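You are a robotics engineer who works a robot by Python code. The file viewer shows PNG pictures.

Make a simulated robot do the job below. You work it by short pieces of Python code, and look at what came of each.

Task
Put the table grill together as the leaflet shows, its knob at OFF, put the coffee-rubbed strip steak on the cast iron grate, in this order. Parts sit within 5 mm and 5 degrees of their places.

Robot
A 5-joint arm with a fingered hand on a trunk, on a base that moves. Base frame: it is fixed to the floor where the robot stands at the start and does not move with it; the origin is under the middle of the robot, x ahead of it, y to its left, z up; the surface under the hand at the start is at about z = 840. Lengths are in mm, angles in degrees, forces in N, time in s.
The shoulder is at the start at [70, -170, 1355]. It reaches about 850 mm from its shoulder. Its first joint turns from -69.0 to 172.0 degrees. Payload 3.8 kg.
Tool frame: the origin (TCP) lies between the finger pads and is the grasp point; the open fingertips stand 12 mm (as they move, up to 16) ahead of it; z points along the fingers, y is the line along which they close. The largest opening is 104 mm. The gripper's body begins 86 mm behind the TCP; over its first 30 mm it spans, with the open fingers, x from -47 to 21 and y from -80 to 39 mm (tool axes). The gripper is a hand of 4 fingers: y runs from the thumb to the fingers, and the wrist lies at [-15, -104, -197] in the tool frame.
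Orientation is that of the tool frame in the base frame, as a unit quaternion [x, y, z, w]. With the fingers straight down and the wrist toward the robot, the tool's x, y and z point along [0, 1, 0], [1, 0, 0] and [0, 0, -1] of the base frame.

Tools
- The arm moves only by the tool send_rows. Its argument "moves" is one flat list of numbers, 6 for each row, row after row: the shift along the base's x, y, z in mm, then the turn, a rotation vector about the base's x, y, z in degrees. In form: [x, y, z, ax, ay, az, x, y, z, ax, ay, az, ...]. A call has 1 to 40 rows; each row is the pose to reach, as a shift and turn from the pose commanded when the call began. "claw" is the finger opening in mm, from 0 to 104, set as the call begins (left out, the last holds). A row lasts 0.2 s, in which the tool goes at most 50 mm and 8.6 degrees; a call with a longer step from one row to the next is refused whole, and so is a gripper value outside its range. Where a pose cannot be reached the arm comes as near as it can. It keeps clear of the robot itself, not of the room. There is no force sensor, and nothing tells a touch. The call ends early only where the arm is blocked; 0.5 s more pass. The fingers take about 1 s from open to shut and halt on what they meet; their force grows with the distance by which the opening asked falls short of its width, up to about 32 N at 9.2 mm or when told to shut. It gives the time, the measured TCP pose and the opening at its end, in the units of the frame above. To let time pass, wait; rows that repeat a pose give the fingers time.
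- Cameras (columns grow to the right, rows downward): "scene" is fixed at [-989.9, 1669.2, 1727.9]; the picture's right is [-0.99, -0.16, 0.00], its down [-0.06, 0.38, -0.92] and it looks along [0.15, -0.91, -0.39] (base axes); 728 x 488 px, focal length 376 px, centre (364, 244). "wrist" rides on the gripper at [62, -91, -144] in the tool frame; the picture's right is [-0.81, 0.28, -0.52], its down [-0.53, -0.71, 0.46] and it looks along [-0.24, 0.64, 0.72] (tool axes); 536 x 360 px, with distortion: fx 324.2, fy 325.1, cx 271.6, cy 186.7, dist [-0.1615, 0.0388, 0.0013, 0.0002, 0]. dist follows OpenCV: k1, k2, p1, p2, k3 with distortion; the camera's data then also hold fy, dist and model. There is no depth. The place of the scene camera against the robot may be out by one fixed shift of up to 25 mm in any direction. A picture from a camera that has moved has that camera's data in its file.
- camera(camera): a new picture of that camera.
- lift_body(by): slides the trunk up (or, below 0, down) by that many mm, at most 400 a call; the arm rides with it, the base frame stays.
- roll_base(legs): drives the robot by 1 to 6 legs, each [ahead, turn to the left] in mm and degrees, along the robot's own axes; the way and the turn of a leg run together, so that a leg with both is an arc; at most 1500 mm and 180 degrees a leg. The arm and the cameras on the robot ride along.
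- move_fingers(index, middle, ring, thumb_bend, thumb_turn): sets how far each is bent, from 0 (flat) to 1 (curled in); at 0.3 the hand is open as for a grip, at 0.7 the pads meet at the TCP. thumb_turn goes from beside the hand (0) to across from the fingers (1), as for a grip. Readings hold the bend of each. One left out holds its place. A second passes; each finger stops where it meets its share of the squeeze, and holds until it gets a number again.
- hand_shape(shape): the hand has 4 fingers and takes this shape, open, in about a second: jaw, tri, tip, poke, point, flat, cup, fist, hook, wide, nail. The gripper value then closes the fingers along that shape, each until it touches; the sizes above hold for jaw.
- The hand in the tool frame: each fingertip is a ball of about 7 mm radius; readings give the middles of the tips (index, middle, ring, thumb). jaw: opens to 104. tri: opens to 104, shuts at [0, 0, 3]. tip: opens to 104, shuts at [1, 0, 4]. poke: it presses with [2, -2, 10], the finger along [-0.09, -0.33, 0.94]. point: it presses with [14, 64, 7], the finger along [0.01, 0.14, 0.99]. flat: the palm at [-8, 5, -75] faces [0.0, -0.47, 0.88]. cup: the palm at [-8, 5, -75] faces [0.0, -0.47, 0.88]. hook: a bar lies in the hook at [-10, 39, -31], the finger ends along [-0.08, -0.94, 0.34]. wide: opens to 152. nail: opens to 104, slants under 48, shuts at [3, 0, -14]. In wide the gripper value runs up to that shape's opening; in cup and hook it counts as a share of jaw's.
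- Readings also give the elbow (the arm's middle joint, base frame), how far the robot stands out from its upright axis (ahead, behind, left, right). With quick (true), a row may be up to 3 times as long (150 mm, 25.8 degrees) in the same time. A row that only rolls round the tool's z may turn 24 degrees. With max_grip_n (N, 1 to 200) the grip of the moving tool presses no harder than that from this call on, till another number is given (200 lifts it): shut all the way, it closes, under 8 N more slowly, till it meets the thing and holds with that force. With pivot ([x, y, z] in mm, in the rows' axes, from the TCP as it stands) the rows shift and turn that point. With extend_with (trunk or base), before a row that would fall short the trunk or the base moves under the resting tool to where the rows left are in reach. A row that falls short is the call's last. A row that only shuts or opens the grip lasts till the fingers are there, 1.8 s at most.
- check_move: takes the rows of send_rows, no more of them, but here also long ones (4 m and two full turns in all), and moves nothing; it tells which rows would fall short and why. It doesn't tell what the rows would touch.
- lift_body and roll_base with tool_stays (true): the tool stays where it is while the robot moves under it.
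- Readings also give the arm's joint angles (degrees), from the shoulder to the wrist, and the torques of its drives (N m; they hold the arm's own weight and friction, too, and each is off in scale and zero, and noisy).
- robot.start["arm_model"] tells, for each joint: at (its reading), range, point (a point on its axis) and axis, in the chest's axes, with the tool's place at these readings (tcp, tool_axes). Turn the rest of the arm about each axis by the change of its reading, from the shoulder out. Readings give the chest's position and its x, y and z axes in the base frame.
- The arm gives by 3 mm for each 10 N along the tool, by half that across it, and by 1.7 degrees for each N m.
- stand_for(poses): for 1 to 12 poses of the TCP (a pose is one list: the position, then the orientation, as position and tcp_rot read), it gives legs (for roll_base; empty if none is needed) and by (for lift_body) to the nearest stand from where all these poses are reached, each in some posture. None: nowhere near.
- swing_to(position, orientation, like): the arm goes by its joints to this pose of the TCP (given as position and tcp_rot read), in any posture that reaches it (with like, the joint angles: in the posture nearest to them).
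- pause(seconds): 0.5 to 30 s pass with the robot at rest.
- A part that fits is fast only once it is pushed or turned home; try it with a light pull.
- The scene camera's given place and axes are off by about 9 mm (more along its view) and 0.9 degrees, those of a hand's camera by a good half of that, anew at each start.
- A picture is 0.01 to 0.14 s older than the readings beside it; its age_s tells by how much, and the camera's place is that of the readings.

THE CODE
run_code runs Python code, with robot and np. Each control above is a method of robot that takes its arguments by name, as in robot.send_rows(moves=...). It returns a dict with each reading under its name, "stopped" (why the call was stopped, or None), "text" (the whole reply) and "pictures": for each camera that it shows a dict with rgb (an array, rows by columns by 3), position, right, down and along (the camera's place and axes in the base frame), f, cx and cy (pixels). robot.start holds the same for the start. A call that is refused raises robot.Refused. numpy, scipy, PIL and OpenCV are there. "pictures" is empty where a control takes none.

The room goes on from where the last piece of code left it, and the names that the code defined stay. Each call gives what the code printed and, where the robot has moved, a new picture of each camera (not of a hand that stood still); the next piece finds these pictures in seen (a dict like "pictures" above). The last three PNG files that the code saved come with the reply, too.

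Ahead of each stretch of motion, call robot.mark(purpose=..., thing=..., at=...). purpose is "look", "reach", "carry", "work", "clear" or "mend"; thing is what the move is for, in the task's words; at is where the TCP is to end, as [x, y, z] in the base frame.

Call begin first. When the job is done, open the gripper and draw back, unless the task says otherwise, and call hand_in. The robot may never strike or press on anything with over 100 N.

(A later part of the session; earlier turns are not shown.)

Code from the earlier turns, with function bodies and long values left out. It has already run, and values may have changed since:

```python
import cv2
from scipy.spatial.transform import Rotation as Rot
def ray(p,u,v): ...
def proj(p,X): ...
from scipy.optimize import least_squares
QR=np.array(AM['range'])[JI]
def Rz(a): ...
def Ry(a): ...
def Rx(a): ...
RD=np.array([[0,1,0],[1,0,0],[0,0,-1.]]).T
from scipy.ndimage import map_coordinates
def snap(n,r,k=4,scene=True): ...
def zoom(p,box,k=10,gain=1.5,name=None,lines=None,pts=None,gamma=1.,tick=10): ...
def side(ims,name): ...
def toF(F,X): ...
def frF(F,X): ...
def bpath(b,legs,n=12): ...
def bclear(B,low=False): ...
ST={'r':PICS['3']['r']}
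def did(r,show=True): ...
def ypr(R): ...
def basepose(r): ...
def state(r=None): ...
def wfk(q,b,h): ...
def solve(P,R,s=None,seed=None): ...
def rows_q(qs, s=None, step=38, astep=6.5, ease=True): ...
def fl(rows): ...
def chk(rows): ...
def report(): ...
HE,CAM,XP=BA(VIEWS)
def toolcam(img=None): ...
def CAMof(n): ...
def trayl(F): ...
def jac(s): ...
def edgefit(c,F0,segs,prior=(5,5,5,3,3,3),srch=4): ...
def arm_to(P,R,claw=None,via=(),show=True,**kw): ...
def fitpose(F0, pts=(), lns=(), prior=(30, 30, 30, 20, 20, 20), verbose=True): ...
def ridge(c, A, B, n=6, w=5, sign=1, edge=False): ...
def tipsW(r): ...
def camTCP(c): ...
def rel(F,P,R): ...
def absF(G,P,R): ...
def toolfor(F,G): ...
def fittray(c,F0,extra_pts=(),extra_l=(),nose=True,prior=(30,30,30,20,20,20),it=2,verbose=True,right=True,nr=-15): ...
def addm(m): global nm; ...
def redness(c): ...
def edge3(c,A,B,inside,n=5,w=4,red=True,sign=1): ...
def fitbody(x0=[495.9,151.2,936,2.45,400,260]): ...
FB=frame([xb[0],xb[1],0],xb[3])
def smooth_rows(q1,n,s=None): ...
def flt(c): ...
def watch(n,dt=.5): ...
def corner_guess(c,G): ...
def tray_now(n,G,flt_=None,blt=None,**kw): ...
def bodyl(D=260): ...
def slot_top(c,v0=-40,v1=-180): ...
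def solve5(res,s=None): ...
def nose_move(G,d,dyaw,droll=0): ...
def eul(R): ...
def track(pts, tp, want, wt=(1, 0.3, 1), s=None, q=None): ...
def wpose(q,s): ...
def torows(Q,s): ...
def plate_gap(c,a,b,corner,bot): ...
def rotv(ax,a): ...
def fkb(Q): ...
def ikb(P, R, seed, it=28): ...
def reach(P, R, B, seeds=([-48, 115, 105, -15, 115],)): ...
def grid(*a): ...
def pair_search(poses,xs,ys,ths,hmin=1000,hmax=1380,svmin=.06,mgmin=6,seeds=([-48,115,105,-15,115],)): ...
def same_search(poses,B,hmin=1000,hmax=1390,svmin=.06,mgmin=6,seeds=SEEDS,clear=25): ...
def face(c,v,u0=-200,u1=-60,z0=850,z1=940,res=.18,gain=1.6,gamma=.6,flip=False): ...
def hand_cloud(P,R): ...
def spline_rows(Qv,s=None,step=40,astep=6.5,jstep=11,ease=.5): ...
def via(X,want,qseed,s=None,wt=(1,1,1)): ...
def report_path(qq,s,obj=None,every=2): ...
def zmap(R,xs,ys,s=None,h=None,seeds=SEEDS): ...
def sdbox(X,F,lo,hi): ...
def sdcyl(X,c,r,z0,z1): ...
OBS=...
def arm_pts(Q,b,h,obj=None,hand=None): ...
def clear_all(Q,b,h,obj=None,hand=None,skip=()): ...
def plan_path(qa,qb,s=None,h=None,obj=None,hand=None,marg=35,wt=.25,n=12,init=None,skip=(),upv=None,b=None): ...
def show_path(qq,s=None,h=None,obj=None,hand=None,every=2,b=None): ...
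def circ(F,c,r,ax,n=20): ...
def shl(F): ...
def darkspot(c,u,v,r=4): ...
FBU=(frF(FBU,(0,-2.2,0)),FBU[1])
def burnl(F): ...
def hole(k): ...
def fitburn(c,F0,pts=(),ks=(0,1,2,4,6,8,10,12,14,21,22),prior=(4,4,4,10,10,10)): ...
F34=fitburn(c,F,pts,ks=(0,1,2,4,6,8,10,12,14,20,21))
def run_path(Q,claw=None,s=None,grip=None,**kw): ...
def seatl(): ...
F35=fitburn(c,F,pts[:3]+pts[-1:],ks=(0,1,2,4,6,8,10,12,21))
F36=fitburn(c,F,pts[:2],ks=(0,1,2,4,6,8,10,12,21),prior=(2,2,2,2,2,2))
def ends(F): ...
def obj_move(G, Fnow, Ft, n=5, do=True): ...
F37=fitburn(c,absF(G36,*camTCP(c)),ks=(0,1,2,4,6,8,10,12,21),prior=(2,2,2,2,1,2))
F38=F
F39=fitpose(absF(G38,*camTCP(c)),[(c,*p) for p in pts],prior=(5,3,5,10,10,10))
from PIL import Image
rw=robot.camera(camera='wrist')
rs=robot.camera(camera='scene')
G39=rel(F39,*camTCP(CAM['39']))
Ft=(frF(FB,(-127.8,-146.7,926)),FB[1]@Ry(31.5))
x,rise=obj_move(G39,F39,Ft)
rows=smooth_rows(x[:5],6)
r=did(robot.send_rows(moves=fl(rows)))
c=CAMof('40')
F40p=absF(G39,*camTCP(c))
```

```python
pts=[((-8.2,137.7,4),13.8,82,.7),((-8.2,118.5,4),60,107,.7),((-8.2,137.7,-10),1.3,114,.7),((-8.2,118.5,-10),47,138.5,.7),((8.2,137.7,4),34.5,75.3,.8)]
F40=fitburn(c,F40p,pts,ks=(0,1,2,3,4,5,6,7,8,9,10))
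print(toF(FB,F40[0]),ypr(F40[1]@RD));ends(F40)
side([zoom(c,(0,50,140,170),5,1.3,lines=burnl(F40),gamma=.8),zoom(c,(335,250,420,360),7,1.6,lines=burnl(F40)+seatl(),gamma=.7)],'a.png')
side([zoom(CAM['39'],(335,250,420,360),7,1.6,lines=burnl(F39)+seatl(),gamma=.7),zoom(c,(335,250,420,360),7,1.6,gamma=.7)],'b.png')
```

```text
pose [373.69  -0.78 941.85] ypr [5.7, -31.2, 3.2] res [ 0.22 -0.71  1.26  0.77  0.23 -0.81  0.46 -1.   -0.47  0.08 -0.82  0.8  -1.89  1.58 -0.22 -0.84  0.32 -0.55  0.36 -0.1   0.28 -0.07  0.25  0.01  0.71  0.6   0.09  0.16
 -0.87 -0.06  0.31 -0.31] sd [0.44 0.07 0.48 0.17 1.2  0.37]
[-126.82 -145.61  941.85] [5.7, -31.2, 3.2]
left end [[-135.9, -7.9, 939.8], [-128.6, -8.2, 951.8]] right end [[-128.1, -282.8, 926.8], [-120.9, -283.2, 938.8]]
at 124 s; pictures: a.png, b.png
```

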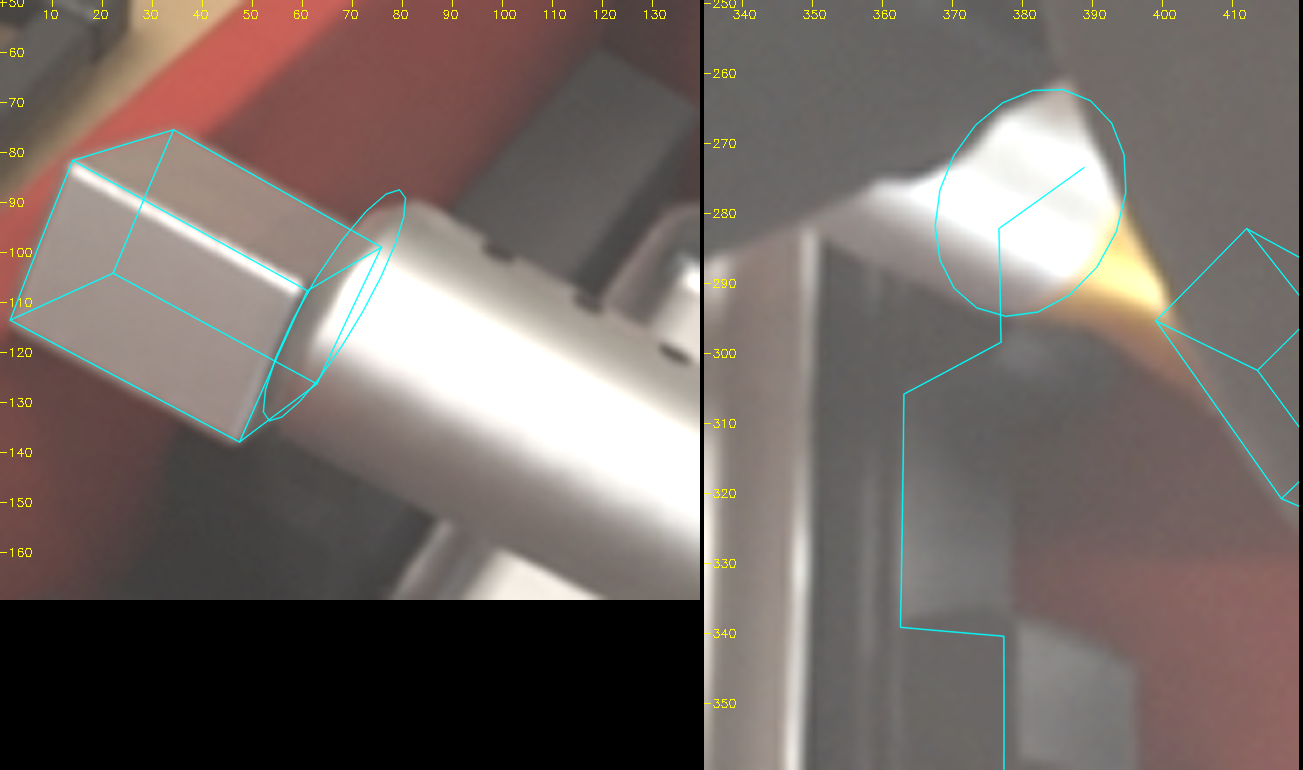

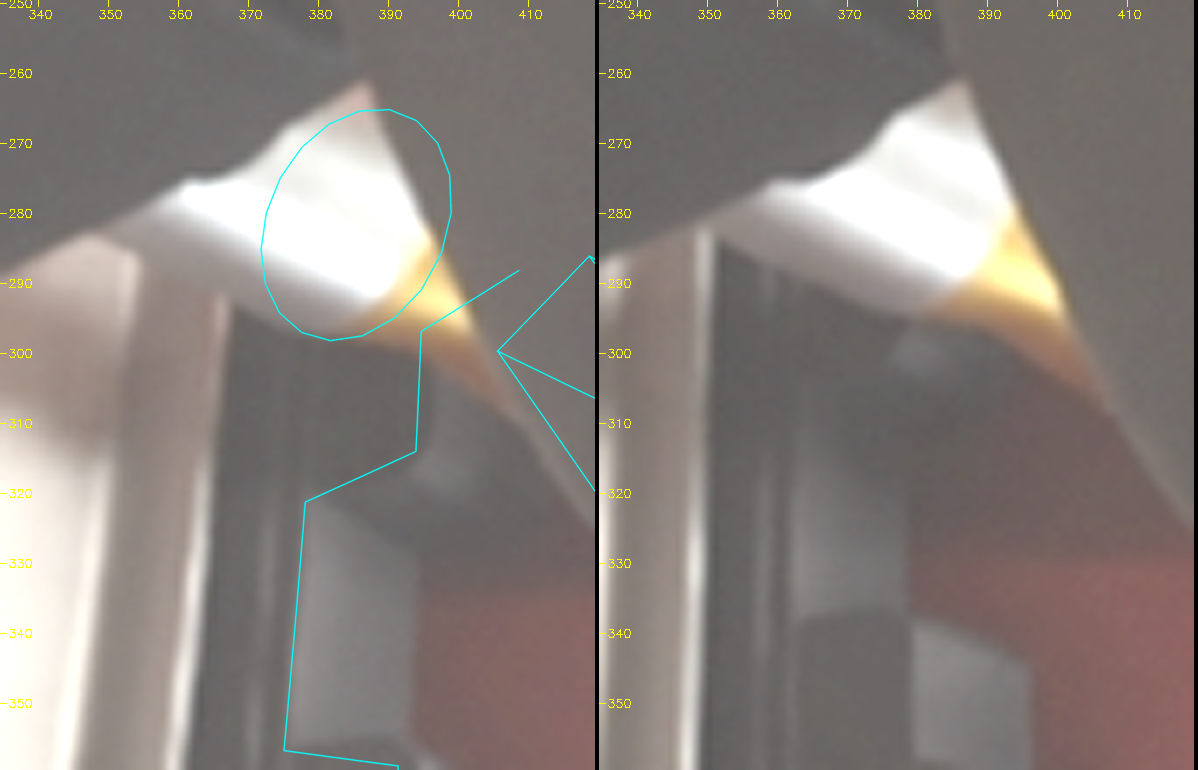

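```python
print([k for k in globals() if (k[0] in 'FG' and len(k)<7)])
print(list(CAM))
ims=[cv2.resize(CAM[k]['rgb'],None,fx=.8,fy=.8) for k in list(CAM)[-12:]]
for im,k in zip(ims,list(CAM)[-12:]): cv2.putText(im,k,(5,20),0,.7,(255,255,0),2)
Image.fromarray(np.vstack([np.hstack(ims[i:i+3]) for i in range(0,12,3)])).save('a.png')
```

```text
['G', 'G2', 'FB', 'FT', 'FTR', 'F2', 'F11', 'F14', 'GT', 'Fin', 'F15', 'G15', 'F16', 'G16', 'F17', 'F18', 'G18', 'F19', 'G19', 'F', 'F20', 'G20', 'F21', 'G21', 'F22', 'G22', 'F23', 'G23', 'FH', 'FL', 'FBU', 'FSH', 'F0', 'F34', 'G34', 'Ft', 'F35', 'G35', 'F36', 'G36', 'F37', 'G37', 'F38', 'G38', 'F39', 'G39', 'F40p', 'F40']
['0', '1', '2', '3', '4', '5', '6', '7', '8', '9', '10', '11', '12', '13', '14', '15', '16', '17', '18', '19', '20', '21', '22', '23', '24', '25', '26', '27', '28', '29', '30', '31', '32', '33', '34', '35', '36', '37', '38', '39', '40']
at 124 s; pictures: a.png
```

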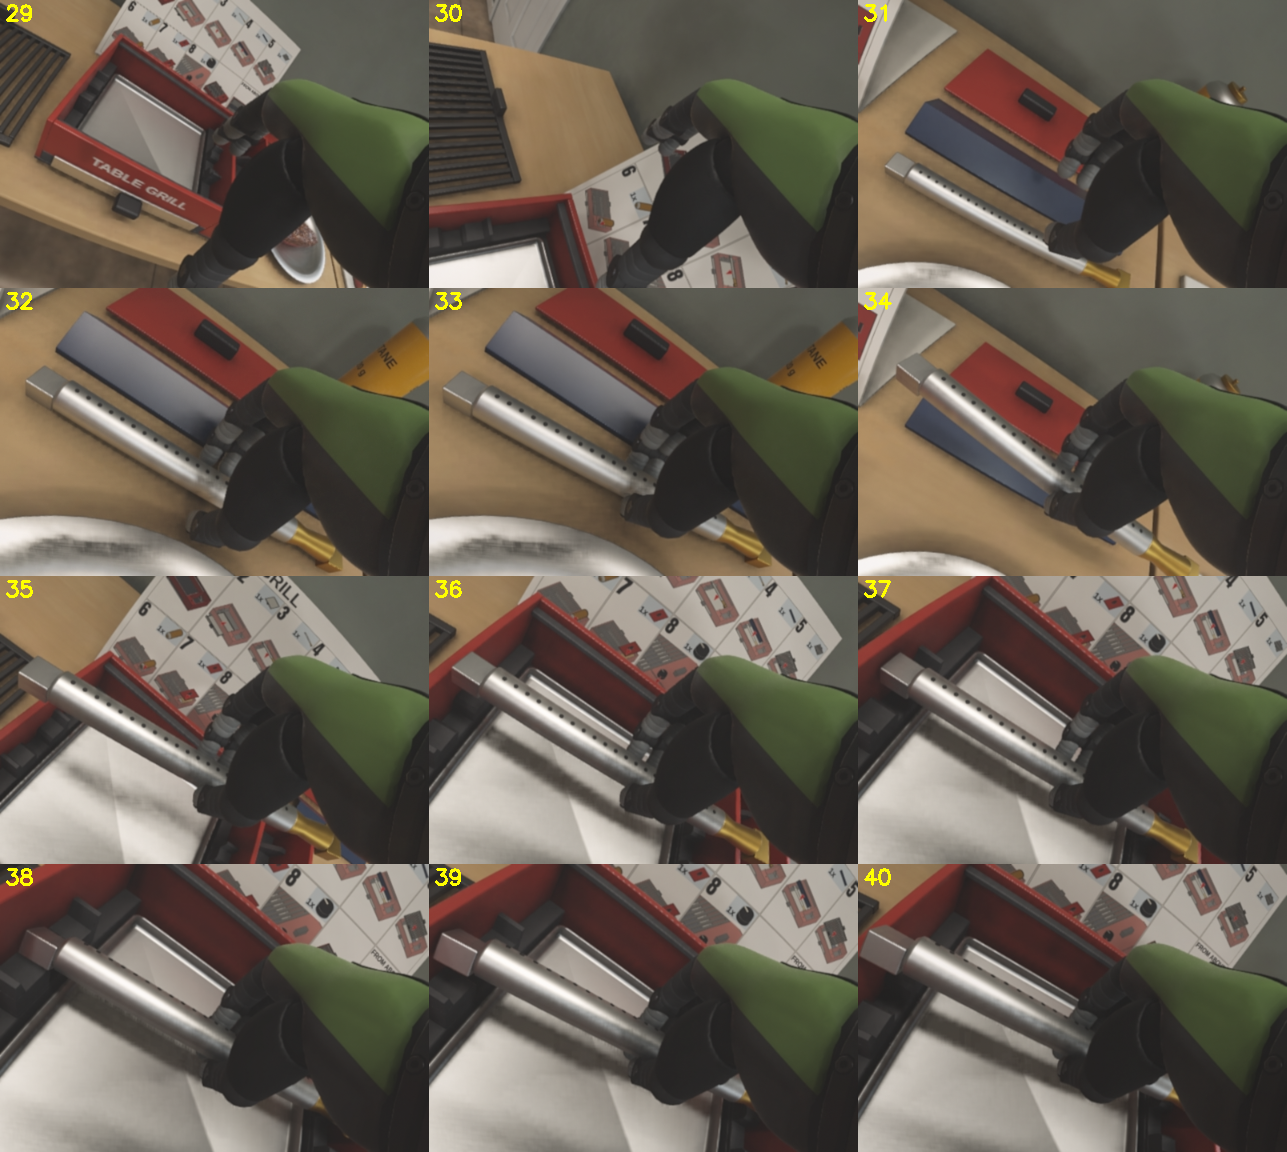

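```python
def goldb(c,F,angs=(-40,-20,0,20),v0=-75):
    im=c['rgb'].astype(float);yl=(im[...,0]-im[...,2])/(im[...,0]+im[...,2]+20)
    o=toF(F,c['position']);a0=np.arctan2(o[0],o[2]);out=[]
    for a in angs:
        a=a0+np.radians(a);vs=np.arange(v0+9,v0-9,-.1);X=np.c_[np.full(len(vs),10.7*np.sin(a)),vs,np.full(len(vs),.7+10.7*np.cos(a))]
        uv=proj(c,frF(F,X));y=map_coordinates(yl,[uv[:,1],uv[:,0]],order=3);g=np.gradient(y);k=g.argmax();out.append((vs[k],*uv[k],g[k]*100))
    return np.array(out)
for n,F in (('31',FBU),('32',FBU),('34',F34),('35',F35),('36',F36),('37',F37),('38',F38),('39',F39),('40',F40)):
    print(n,goldb(CAM[n],F,(-55,-40,-20,0))[:,[0,3]].T.tolist().__repr__()[:0],goldb(CAM[n],F,(-55,-40,-20,0))[:,0],goldb(CAM[n],F,(-55,-40,-20,0))[:,3])
def sil(c,F,vs,sd=-1,w=3):
    o=toF(F,c['position'])-[0,0,.7];a0=np.arctan2(o[0],o[2]);a=a0+sd*np.arccos(10.7/np.hypot(o[0],o[2]));out=[]
    g=cv2.cvtColor(c['rgb'],cv2.COLOR_RGB2GRAY).astype(float)
    for v in vs:
        X=np.array([10.7*np.sin(a),v,.7+10.7*np.cos(a)]);p,q=proj(c,frF(F,[X,X+[0,1,0]]));t=(q-p)/np.linalg.norm(q-p);nn=np.array([-t[1],t[0]]);k=np.arange(-w,w+.01,.1)
        pr=np.mean([map_coordinates(g,[p[1]+k*nn[1]+b*t[1],p[0]+k*nn[0]+b*t[0]],order=3,mode='nearest') for b in range(-3,4)],0);d=np.abs(np.gradient(pr));j=d.argmax();out.append((*(p+nn*k[j]),k[j],d[j]))
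    return np.array(out)
print(sil(c,F40,[100,85,70,55,40,25,-58,-64,-70]))
print(sil(CAM['37'],F37,[100,85,70,55,40,25,-58,-64,-70]))
```

```text
31  [-72.8 -72.7 -72.  -72.9] [0.79 1.2  1.24 1.4 ]
32  [-72.9 -72.5 -71.9 -72.5] [0.61 1.11 1.49 1.53]
34  [-72.4 -72.2 -71.9 -72.5] [0.86 1.34 1.66 1.64]
35  [-73.  -72.7 -71.9 -72.4] [0.76 1.23 1.39 1.45]
36  [-72.6 -72.4 -71.7 -72.5] [0.61 0.95 1.37 1.48]
37  [-72.3 -72.1 -71.6 -72.5] [0.51 1.06 1.39 1.44]
38  [-73.5 -73.1 -72.5 -72.7] [0.45 0.69 1.37 1.35]
39  [-72.8 -72.6 -72.4 -72.7] [0.37 0.83 1.34 1.29]
40  [-74.  -74.3 -73.9 -74.1] [0.3  0.68 1.16 1.18]
[[ 94.25 153.74   1.4    0.16]
 [125.95 172.88  -0.9    4.82]
 [157.43 189.09  -0.9    4.  ]
 [187.44 204.1   -0.7    4.15]
 [215.7  218.05  -0.5    4.08]
 [242.   231.19  -0.6    1.88]
 [356.12 285.93  -0.5    0.98]
 [362.63 288.75  -0.3    0.7 ]
 [368.88 291.56  -0.2    0.78]]
[[ 91.85 169.76  -0.7    1.9 ]
 [117.94 186.2   -0.6    4.41]
 [143.85 202.27  -0.5    3.74]
 [169.27 218.    -0.6    3.08]
 [194.2  232.96  -0.5    4.41]
 [218.27 247.41  -0.6    4.34]
 [335.4  310.04   3.     0.36]
 [340.58 317.33  -0.9    0.98]
 [347.61 320.83  -0.6    0.83]]
at 124 s; pictures: none, as the robot has not moved
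```

```python
def fitburn2(c,F0,pts=(),ks=(0,1,2,3,4,5,6,7,8,9,10),verbose=True,prior=(4,4,4,10,10,10),svs=(85,70,55,40,-58,-64,-70)):
    F=F0
    if pts: F=fitpose(F0,[(c,*p) for p in pts],prior=(1.5,3,1.5,2,5,2),verbose=False)
    for it in range(3):
        hp=[(hole(k),*darkspot(c,*proj(c,frF(F,hole(k)))[0],3),.7) for k in ks]
        gb=goldb(c,F,(-40,-20,0));sl=sil(c,F,svs,w=2.5);vb=np.array([-72.4,-71.8,-72.5])
        def mk(x): return (F0[0]+x[:3],F0[1]@Rot.from_rotvec(np.radians(x[3:])).as_matrix())
        def f(x):
            Fx=mk(x);res=[]
            for X,u,v,s in list(pts)+hp: res+=list((proj(c,frF(Fx,X))[0]-[u,v])/s)
            o=toF(Fx,c['position'])-[0,0,.7]
            for g,b in zip(gb,vb):
                d=ray(c,g[1],g[2])[1]@Fx[1];A=d[0]**2+d[2]**2;B=o[0]*d[0]+o[2]*d[2];C=o[0]**2+o[2]**2-10.7**2;t=(-B-np.sqrt(max(B*B-A*C,0)))/A;res.append((o[1]+t*d[1]-b)/.35)
            for g in sl:
                d=ray(c,g[0],g[1])[1]@Fx[1];res.append((abs(o[0]*d[2]-o[2]*d[0])/np.hypot(d[0],d[2])-10.4)/.25)
            return np.r_[res,x/np.array(prior)]
        r=least_squares(f,np.zeros(6),loss='soft_l1',f_scale=2);F=mk(r.x)
    if verbose: print('FB',toF(FB,F[0]),'ypr',ypr(F[1]@RD),'res',r.fun[:-6].round(1),'sd',np.sqrt(np.diag(np.linalg.inv(r.jac.T@r.jac))));ends2(F)
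    return F
def ends2(F):
    print('axis L',toF(FB,frF(F,(0,128,0))),'R',toF(FB,frF(F,(0,-128,0))),'low edge L',toF(FB,frF(F,(8.2,128,-10))),'R',toF(FB,frF(F,(12.5,-128,-10))),'ends v',toF(FB,frF(F,[(0,137.7,-3),(0,-137.7,-3)]))[:,1])
F40=fitburn2(c,F40p,pts)
```

```text
FB [-127.64 -145.66  942.43] ypr [5.3, -32.7, 2.8] res [ 0.2 -0.9  1.   0.6 -0.5 -0.7 -0.2 -0.7 -0.7  1.2 -0.7  0.8 -1.4  1.3 -0.4 -0.1 -0.1  0.1 -0.1  0.3 -0.1  0.4 -0.   0.5  0.3  0.8  0.   0.6 -0.4  0.6  0.4  0.5  0.3
 -0.9  0.6  1.5  1.5  1.2  0.8  0.4 -0.1 -0.3] sd [0.11 0.09 0.15 0.09 1.21 0.13]
axis L [-130.59  -17.8   947.78] R [-124.69 -273.51  937.07] low edge L [-129.12  -17.23  934.94] R [-119.61 -272.76  921.91] ends v [  -8.05 -283.13]
at 124 s; pictures: none, as the robot has not moved
```

```python
G40=rel(F40,*camTCP(c))
for rl,tl in ((32.7,0),(32.7,1),(32,0),(32,1),(33.5,0)):
    Ft=(frF(FB,(-127.7,-146.7,926)),FB[1]@Rx(tl)@Ry(rl))
    x,rise=obj_move(G40,F40,Ft);print(rl,tl,x,ypr(toolfor(Ft,G40)[1]))
```

```text
dq [ 2.43 -0.5   1.28 -5.69 -2.12] arm changes z by 12.4
32.7 0 [ -24.67   43.9   131.88 -101.79   85.58 1321.76] [-6.0, 1.9, -4.8]
dq [ 1.57 -0.37  0.8  -3.82 -0.94] arm changes z by 7.7
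32.7 1 [ -25.53   44.03  131.4   -99.92   86.76 1326.48] [-6.1, 1.8, -3.8]
dq [ 2.45  0.29  2.52 -6.84 -1.62] arm changes z by 20.0
32 0 [ -24.65   44.69  133.12 -102.94   86.08 1314.09] [-6.0, 2.6, -4.7]
dq [ 1.55  0.44  2.06 -4.98 -0.39] arm changes z by 15.4
32 1 [ -25.55   44.84  132.66 -101.08   87.31 1318.75] [-6.1, 2.5, -3.7]
dq [ 2.46 -1.41 -0.18 -4.36 -2.72] arm changes z by 3.5
33.5 0 [ -24.64   42.99  130.42 -100.46   84.98 1330.67] [-6.0, 1.1, -5.0]
at 124 s; pictures: none, as the robot has not moved
```

```python
r=did(robot.lift_body(by=-18))
snap('41',r,scene=False);c=CAMof('41');F41p=absF(G40,*camTCP(c));ends2(F41p)
side([zoom(c,(0,50,140,170),6,1.3,lines=burnl(F41p),gamma=.8),zoom(c,(335,250,420,360),6,1.6,lines=burnl(F41p)+seatl(),gamma=.7)],'a.png')
print(r['fingertips'],r['bend'])
```

```text
None t 124.8 P [368.8, 2.2, 906.0] w 6.1 q [-27.3, 44.5, 130.4, -95.8, 87.8] base [-119.8, -61.6, 60.2] h 1336.2 ypr [-4.9, 1.4, -2.4]
axis L [-130.8   -18.4   930.42] R [-125.13 -274.11  919.6 ] low edge L [-129.34  -17.82  917.59] R [-120.06 -273.35  904.43] ends v [  -8.64 -283.72]
[[9.0, 7.9, 2.2], [-9.1, 5.3, 2.0], [-25.4, -3.7, -65.7], [-0.1, -1.6, -0.7]] [0.71, 0.71, 1.0, 0.73, 1.0]
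at 125 s; pictures: scene, wrist, a.png
```

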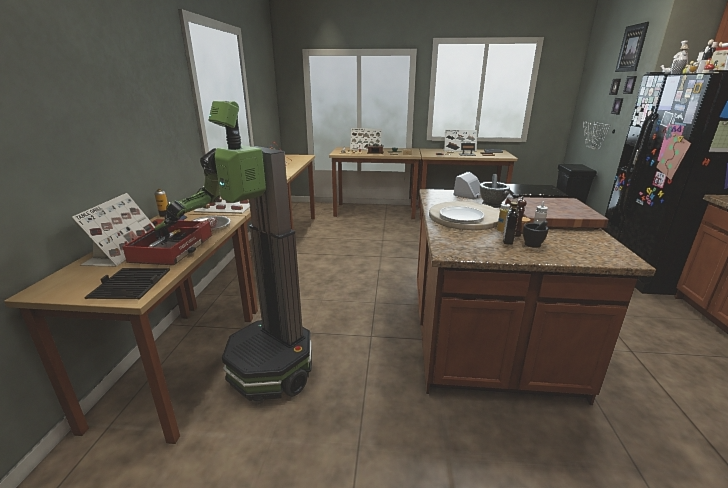

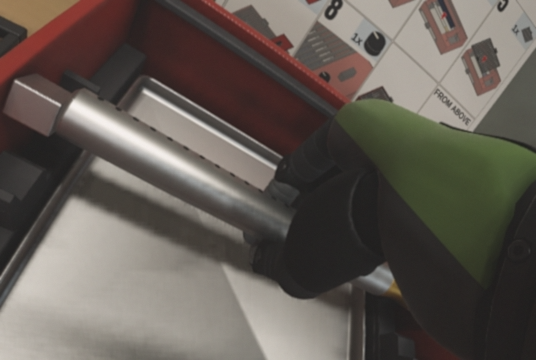

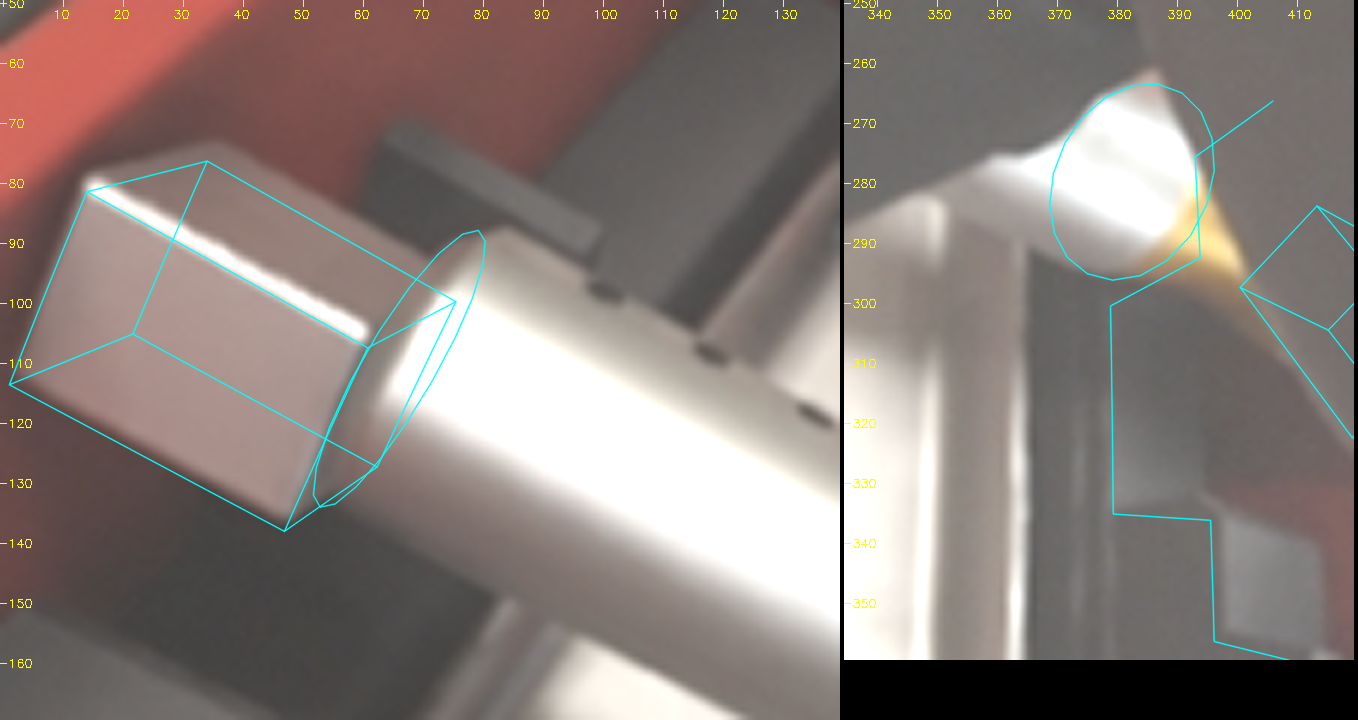

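```python
pts=[((-8.2,137.7,4),14.0,79.2,.7),((-8.2,118.5,4),60.5,104.3,.7),((-8.2,137.7,-10),1.6,111,.9),((-8.2,118.5,-10),47.4,135.8,.8),((8.2,137.7,4),35.3,72.8,.8)]
F41=fitburn2(c,F41p,pts)
side([zoom(c,(0,40,150,260),4.5,2.2,lines=seatl(),gamma=.7),zoom(c,(0,40,150,260),4.5,2.2,gamma=.7)],'a.png')
side([zoom(CAM['39'],(0,40,150,260),4.5,2.2,lines=seatl(),gamma=.7),zoom(CAM['38'],(0,40,150,260),4.5,2.2,lines=seatl(),gamma=.7)],'b.png')
```

```text
FB [-128.06 -146.24  925.33] ypr [5.4, -32.9, 3.4] res [ 0.7 -1.   1.4  1.1 -0.6 -0.2 -0.3  0.  -1.   1.2 -0.9  0.2 -0.8  0.2 -0.4 -0.2 -0.4 -0.2 -0.2  0.2  0.1  0.2 -0.1  0.3 -0.5  0.2 -0.   0.7  0.3  1.   0.6  0.9  1.2
 -1.4  0.1  1.2  1.6  1.   0.7  0.5 -0.5  0.2] sd [0.12 0.09 0.16 0.08 1.27 0.14]
axis L [-130.63  -18.43  931.77] R [-125.49 -274.06  918.9 ] low edge L [-129.21  -17.76  918.93] R [-120.46 -273.19  903.73] ends v [  -8.65 -283.65]
at 125 s; pictures: a.png, b.png
```

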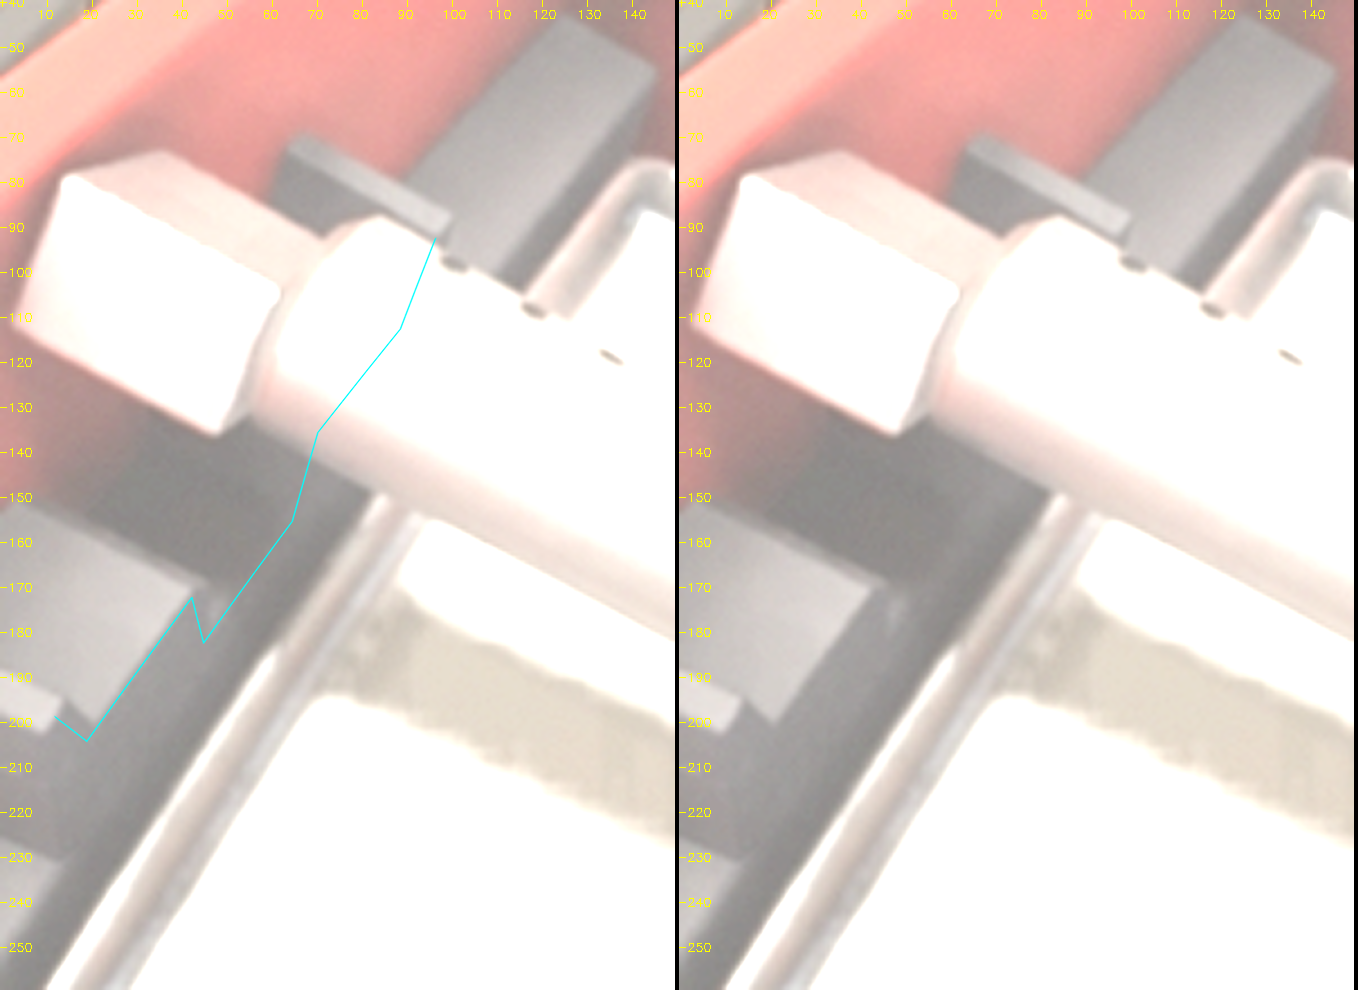

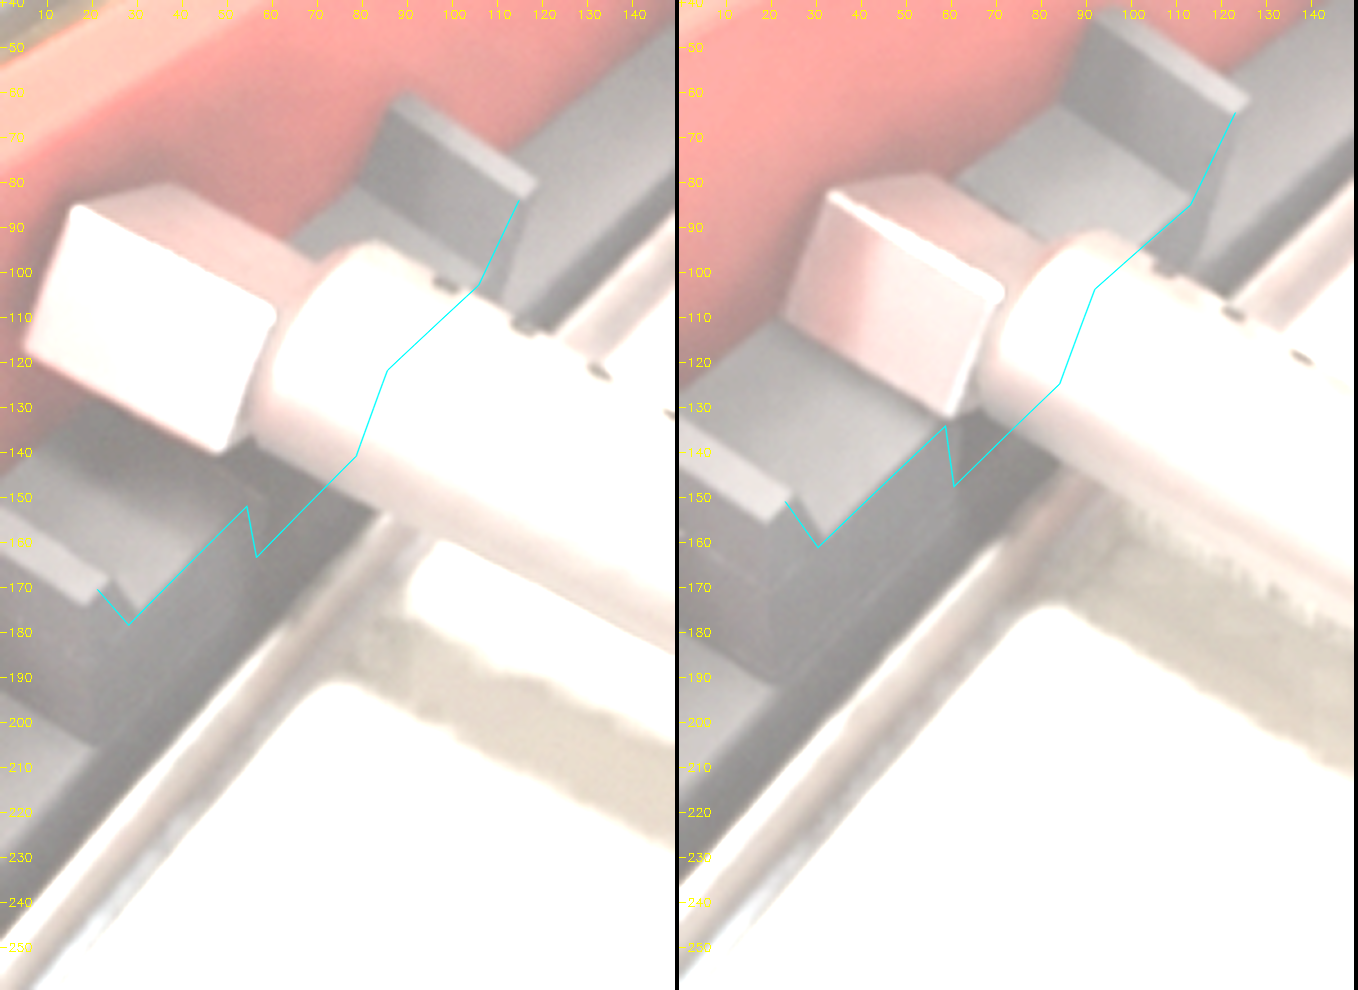

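```python
G41=rel(F41,*camTCP(c))
Ft=(frF(FB,(-127.1,-146.7,926)),FB[1]@Rz(0.05)@Rx(0.4)@Ry(33.5))
x,rise=obj_move(G41,F41,Ft)
if -3<rise<12:
    rows=smooth_rows(x[:5],4);chk(rows)
    r=did(robot.send_rows(moves=fl(rows)))
    snap('42',r,scene=False);c=CAMof('42');F42p=absF(G41,*camTCP(c));ends2(F42p)
    side([zoom(c,(0,50,140,170),6,1.3,lines=burnl(F42p),gamma=.8),zoom(c,(335,250,420,360),6,1.6,lines=burnl(F42p)+seatl(),gamma=.7)],'a.png')
    print(r['fingertips'],r['bend'])
```

```text
dq [ 2.58 -1.19 -0.01 -4.5  -2.87] arm changes z by 5.4
every row is in reach
None t 125.9 P [369.7, 0.8, 908.1] w 5.6 q [-24.6, 43.0, 130.1, -100.3, 84.7] base [-119.8, -61.6, 60.2] h 1336.2 ypr [-5.9, 1.1, -5.0]
axis L [-126.67  -18.75  929.57] R [-126.84 -274.74  927.86] low edge L [-125.4   -18.66  916.7 ] R [-121.99 -274.64  912.61] ends v [  -9.03 -284.42]
[[9.3, 7.9, 3.3], [-9.4, 3.4, 0.7], [-25.4, -3.7, -65.7], [-0.1, -1.6, -0.7]] [0.7, 0.72, 1.0, 0.73, 1.0]
at 126 s; pictures: scene, wrist, a.png
```

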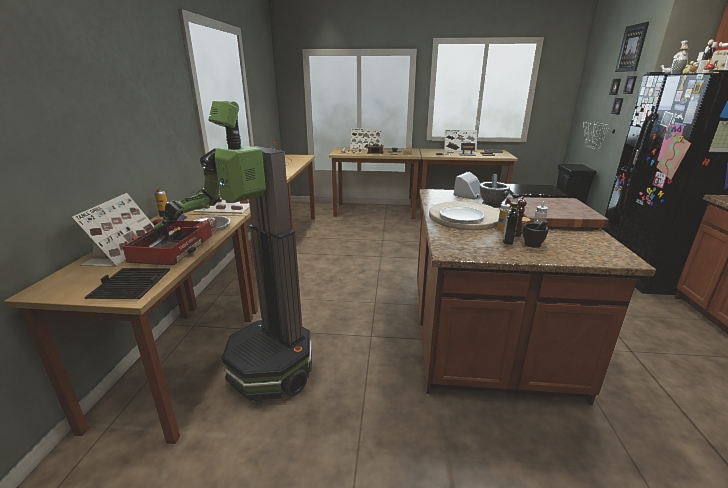

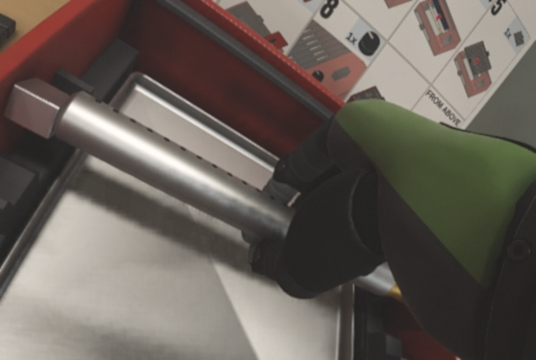

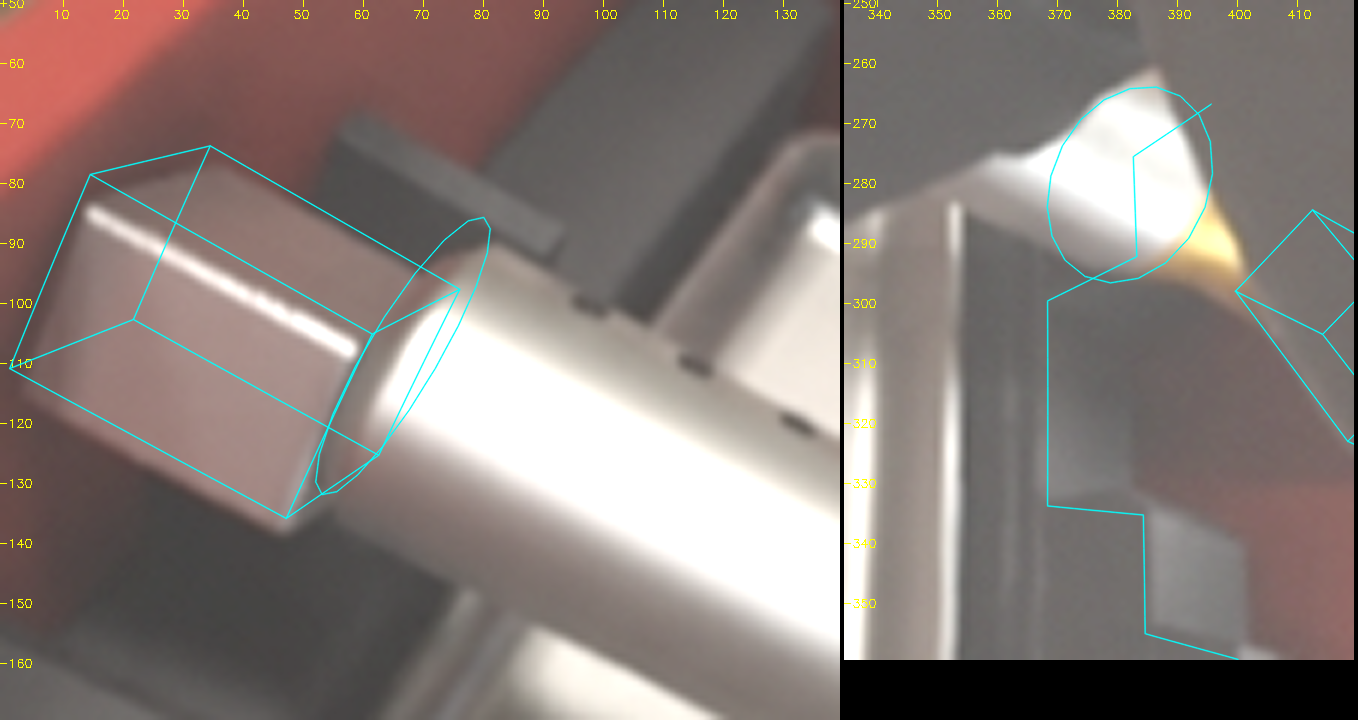

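```python
pts=[((-8.2,137.7,4),13.7,84,.7),((-8.2,118.5,4),58.8,108,.7),((-8.2,137.7,-10),2,115.5,1.2),((-8.2,118.5,-10),46.8,138.6,.8),((8.2,137.7,4),33.5,76.5,1)]
F42=fitburn2(c,F42p,pts)
side([zoom(c,(0,50,140,170),6,1.3,lines=burnl(F42),gamma=.8),zoom(c,(335,250,420,360),6,1.6,lines=burnl(F42)+seatl(),gamma=.7)],'a.png')
```

```text
FB [-126.98 -146.12  929.2 ] ypr [0.8, -33.2, -1.8] res [ 0.  -1.5  0.9 -0.  -0.3 -0.7 -0.6 -0.4  0.8  1.5 -0.5  0.5 -1.5  0.3 -0.4  0.1 -0.2  0.2 -0.5  0.1 -0.   0.4 -0.2  0.5  0.5  1.  -0.2  0.6 -0.1  0.8  0.6  0.7 -0.
 -0.6  0.5  1.   0.9  0.5  0.3  0.5 -0.2  0.2] sd [0.12 0.09 0.16 0.08 1.35 0.14]
axis L [-125.69  -18.17  925.83] R [-128.27 -274.07  932.57] low edge L [-124.31  -18.52  912.98] R [-123.29 -274.52  917.37] ends v [  -8.52 -283.81]
at 126 s; pictures: a.png
```

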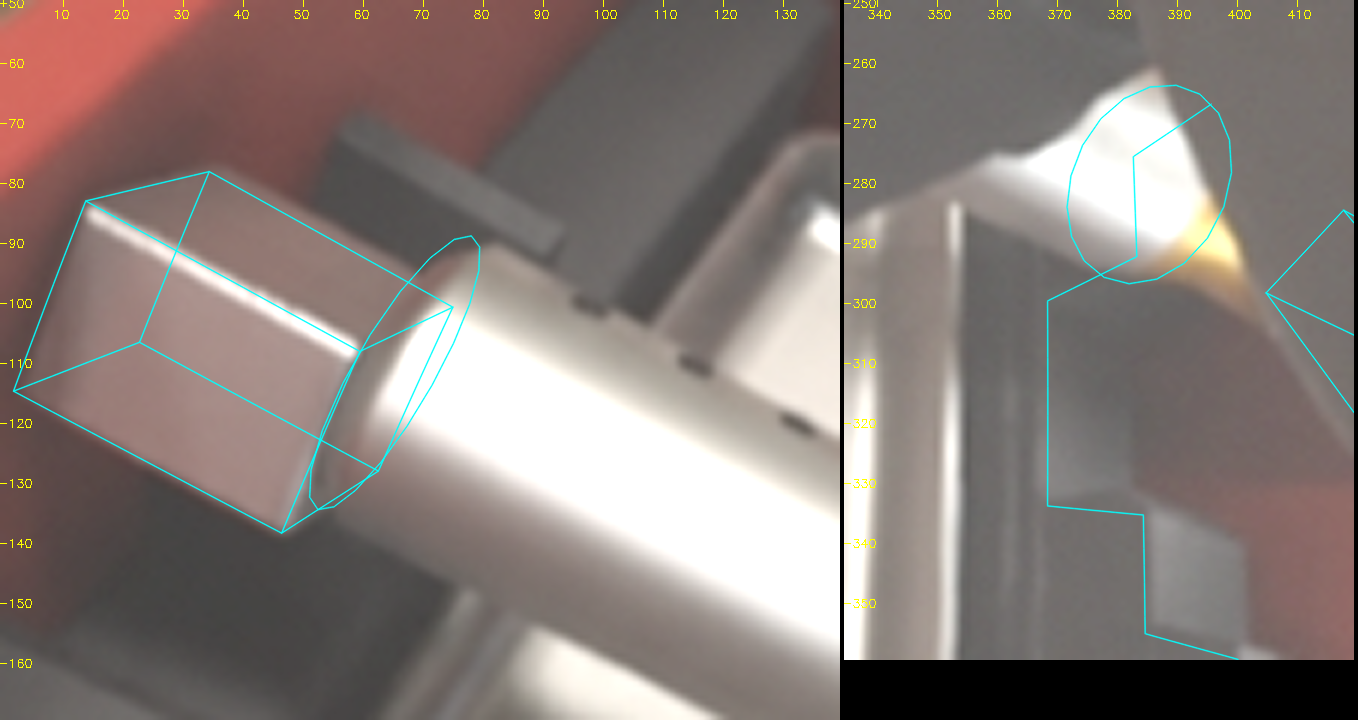

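```python
G42=rel(F42,*camTCP(c))
r=did(robot.lift_body(by=-20))
snap('43',r,scene=False);c=CAMof('43');F43p=absF(G42,*camTCP(c));ends2(F43p)
side([zoom(c,(0,50,140,170),6,1.5,lines=burnl(F43p)+seatl(),gamma=.7),zoom(c,(335,250,420,360),6,1.6,lines=burnl(F43p)+seatl(),gamma=.7)],'a.png')
print(r['fingertips'],r['bend'])
```

```text
None t 126.9 P [369.1, 1.7, 889.8] w 5.8 q [-24.5, 43.2, 130.4, -100.6, 84.8] base [-119.8, -61.6, 60.2] h 1315.0 ypr [-5.9, 1.2, -5.0]
axis L [-126.47  -17.71  906.99] R [-128.93 -273.61  913.81] low edge L [-125.06  -18.07  894.14] R [-123.91 -274.06  898.61] ends v [  -8.06 -283.35]
[[9.3, 7.9, 3.3], [-9.4, 3.4, 0.7], [-25.4, -3.7, -65.7], [-0.1, -1.6, -0.7]] [0.7, 0.72, 1.0, 0.73, 1.0]
at 127 s; pictures: scene, wrist, a.png
```

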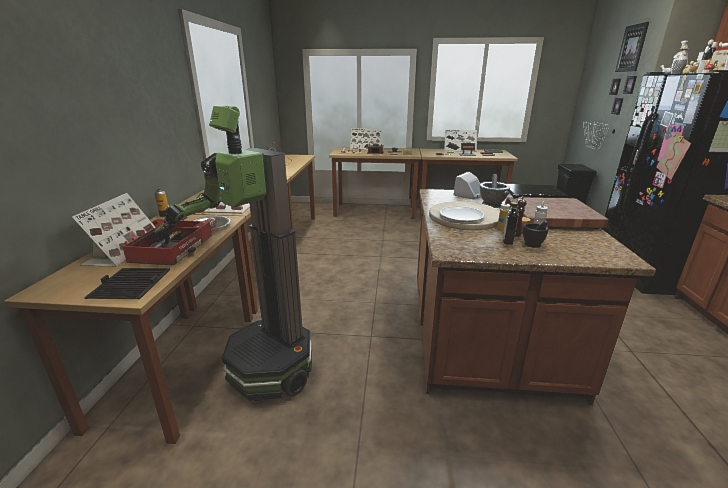

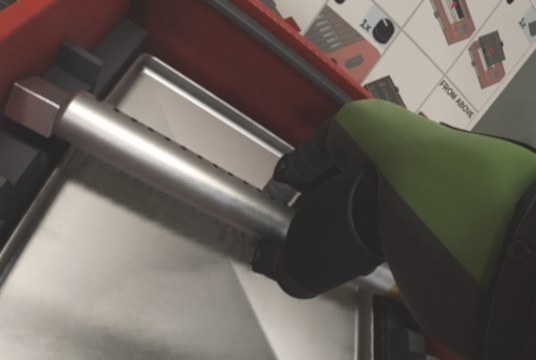

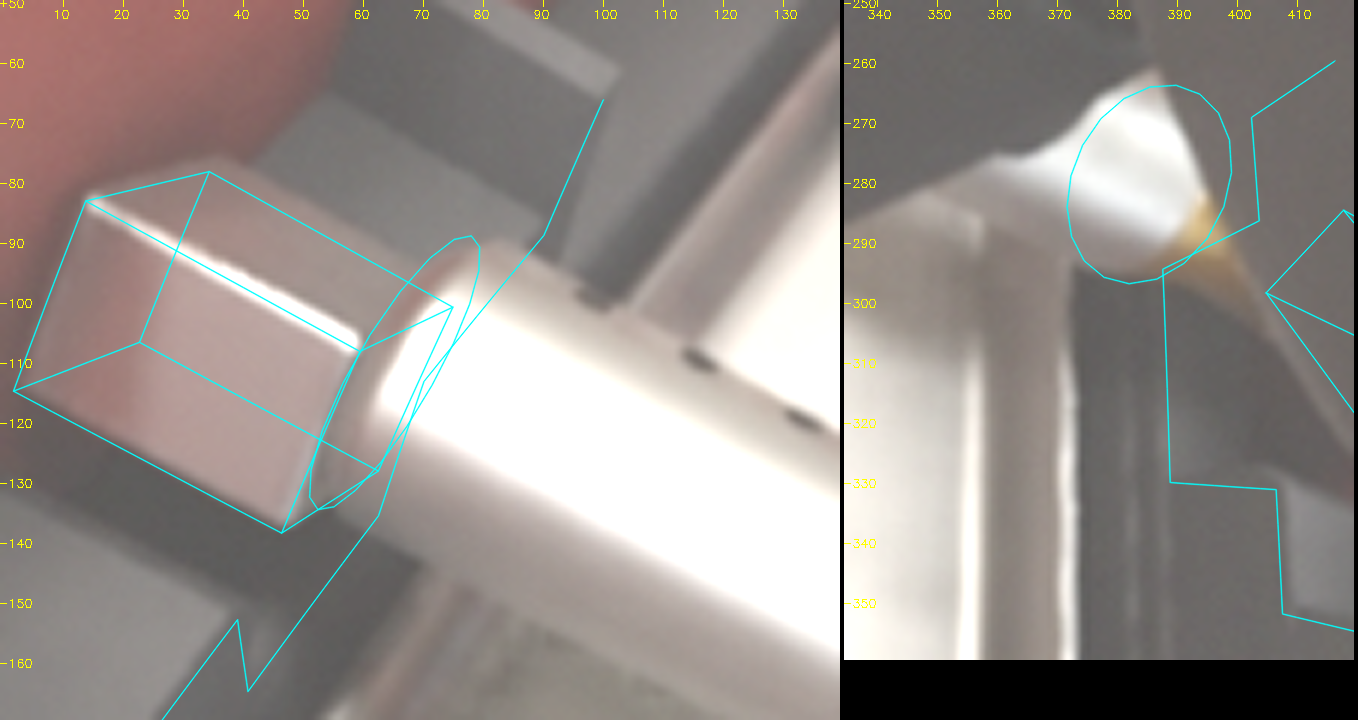

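```python
pts=[((-8.2,137.7,4),14.2,82.6,.7),((-8.2,118.5,4),59.4,106.6,.7),((-8.2,137.7,-10),2,114,1.2),((-8.2,118.5,-10),47,137.3,.8),((8.2,137.7,4),35,75.5,1)]
F43=fitburn2(c,F43p,pts)
side([zoom(c,(365,285,445,360),9,3,gamma=.8),zoom(c,(0,110,80,200),8,3,gamma=.8)],'a.png')
print('front-bottom edges',toF(FB,frF(F43,[(-8.2,128,-10),(-12.5,-128,-10)])),'back top',toF(FB,frF(F43,[(8.2,128,4),(12.5,-128,4)])))
```

```text
FB [-127.66 -145.8   910.09] ypr [1.2, -33.8, -1.2] res [ 0.2 -2.   1.2  0.2 -0.3 -0.8 -0.5 -0.2 -0.4  1.3 -2.2  1.  -1.1 -0.4  0.4  0.5 -0.4  0.2  0.4  0.9 -0.2  0.4 -0.4  0.5 -0.   1.  -0.8  0.6 -0.6  0.7  0.9  1.6  3.7
 -1.2 -0.6  1.7  1.2  1.2  0.3  7.2 -0.4  0.1] sd [0.14 0.09 0.18 0.09 1.41 0.16]
axis L [-126.5   -17.82  907.94] R [-128.83 -273.77  912.24] low edge L [-125.25  -18.05  895.07] R [-124.   -274.07  896.98] ends v [  -8.15 -283.5 ]
front-bottom edges [[-138.88  -17.77  904.19]
 [-144.78 -273.65  910.88]] back top [[-117.46  -17.92  906.7 ]
 [-116.22 -273.95  908.61]]
at 127 s; pictures: a.png
```

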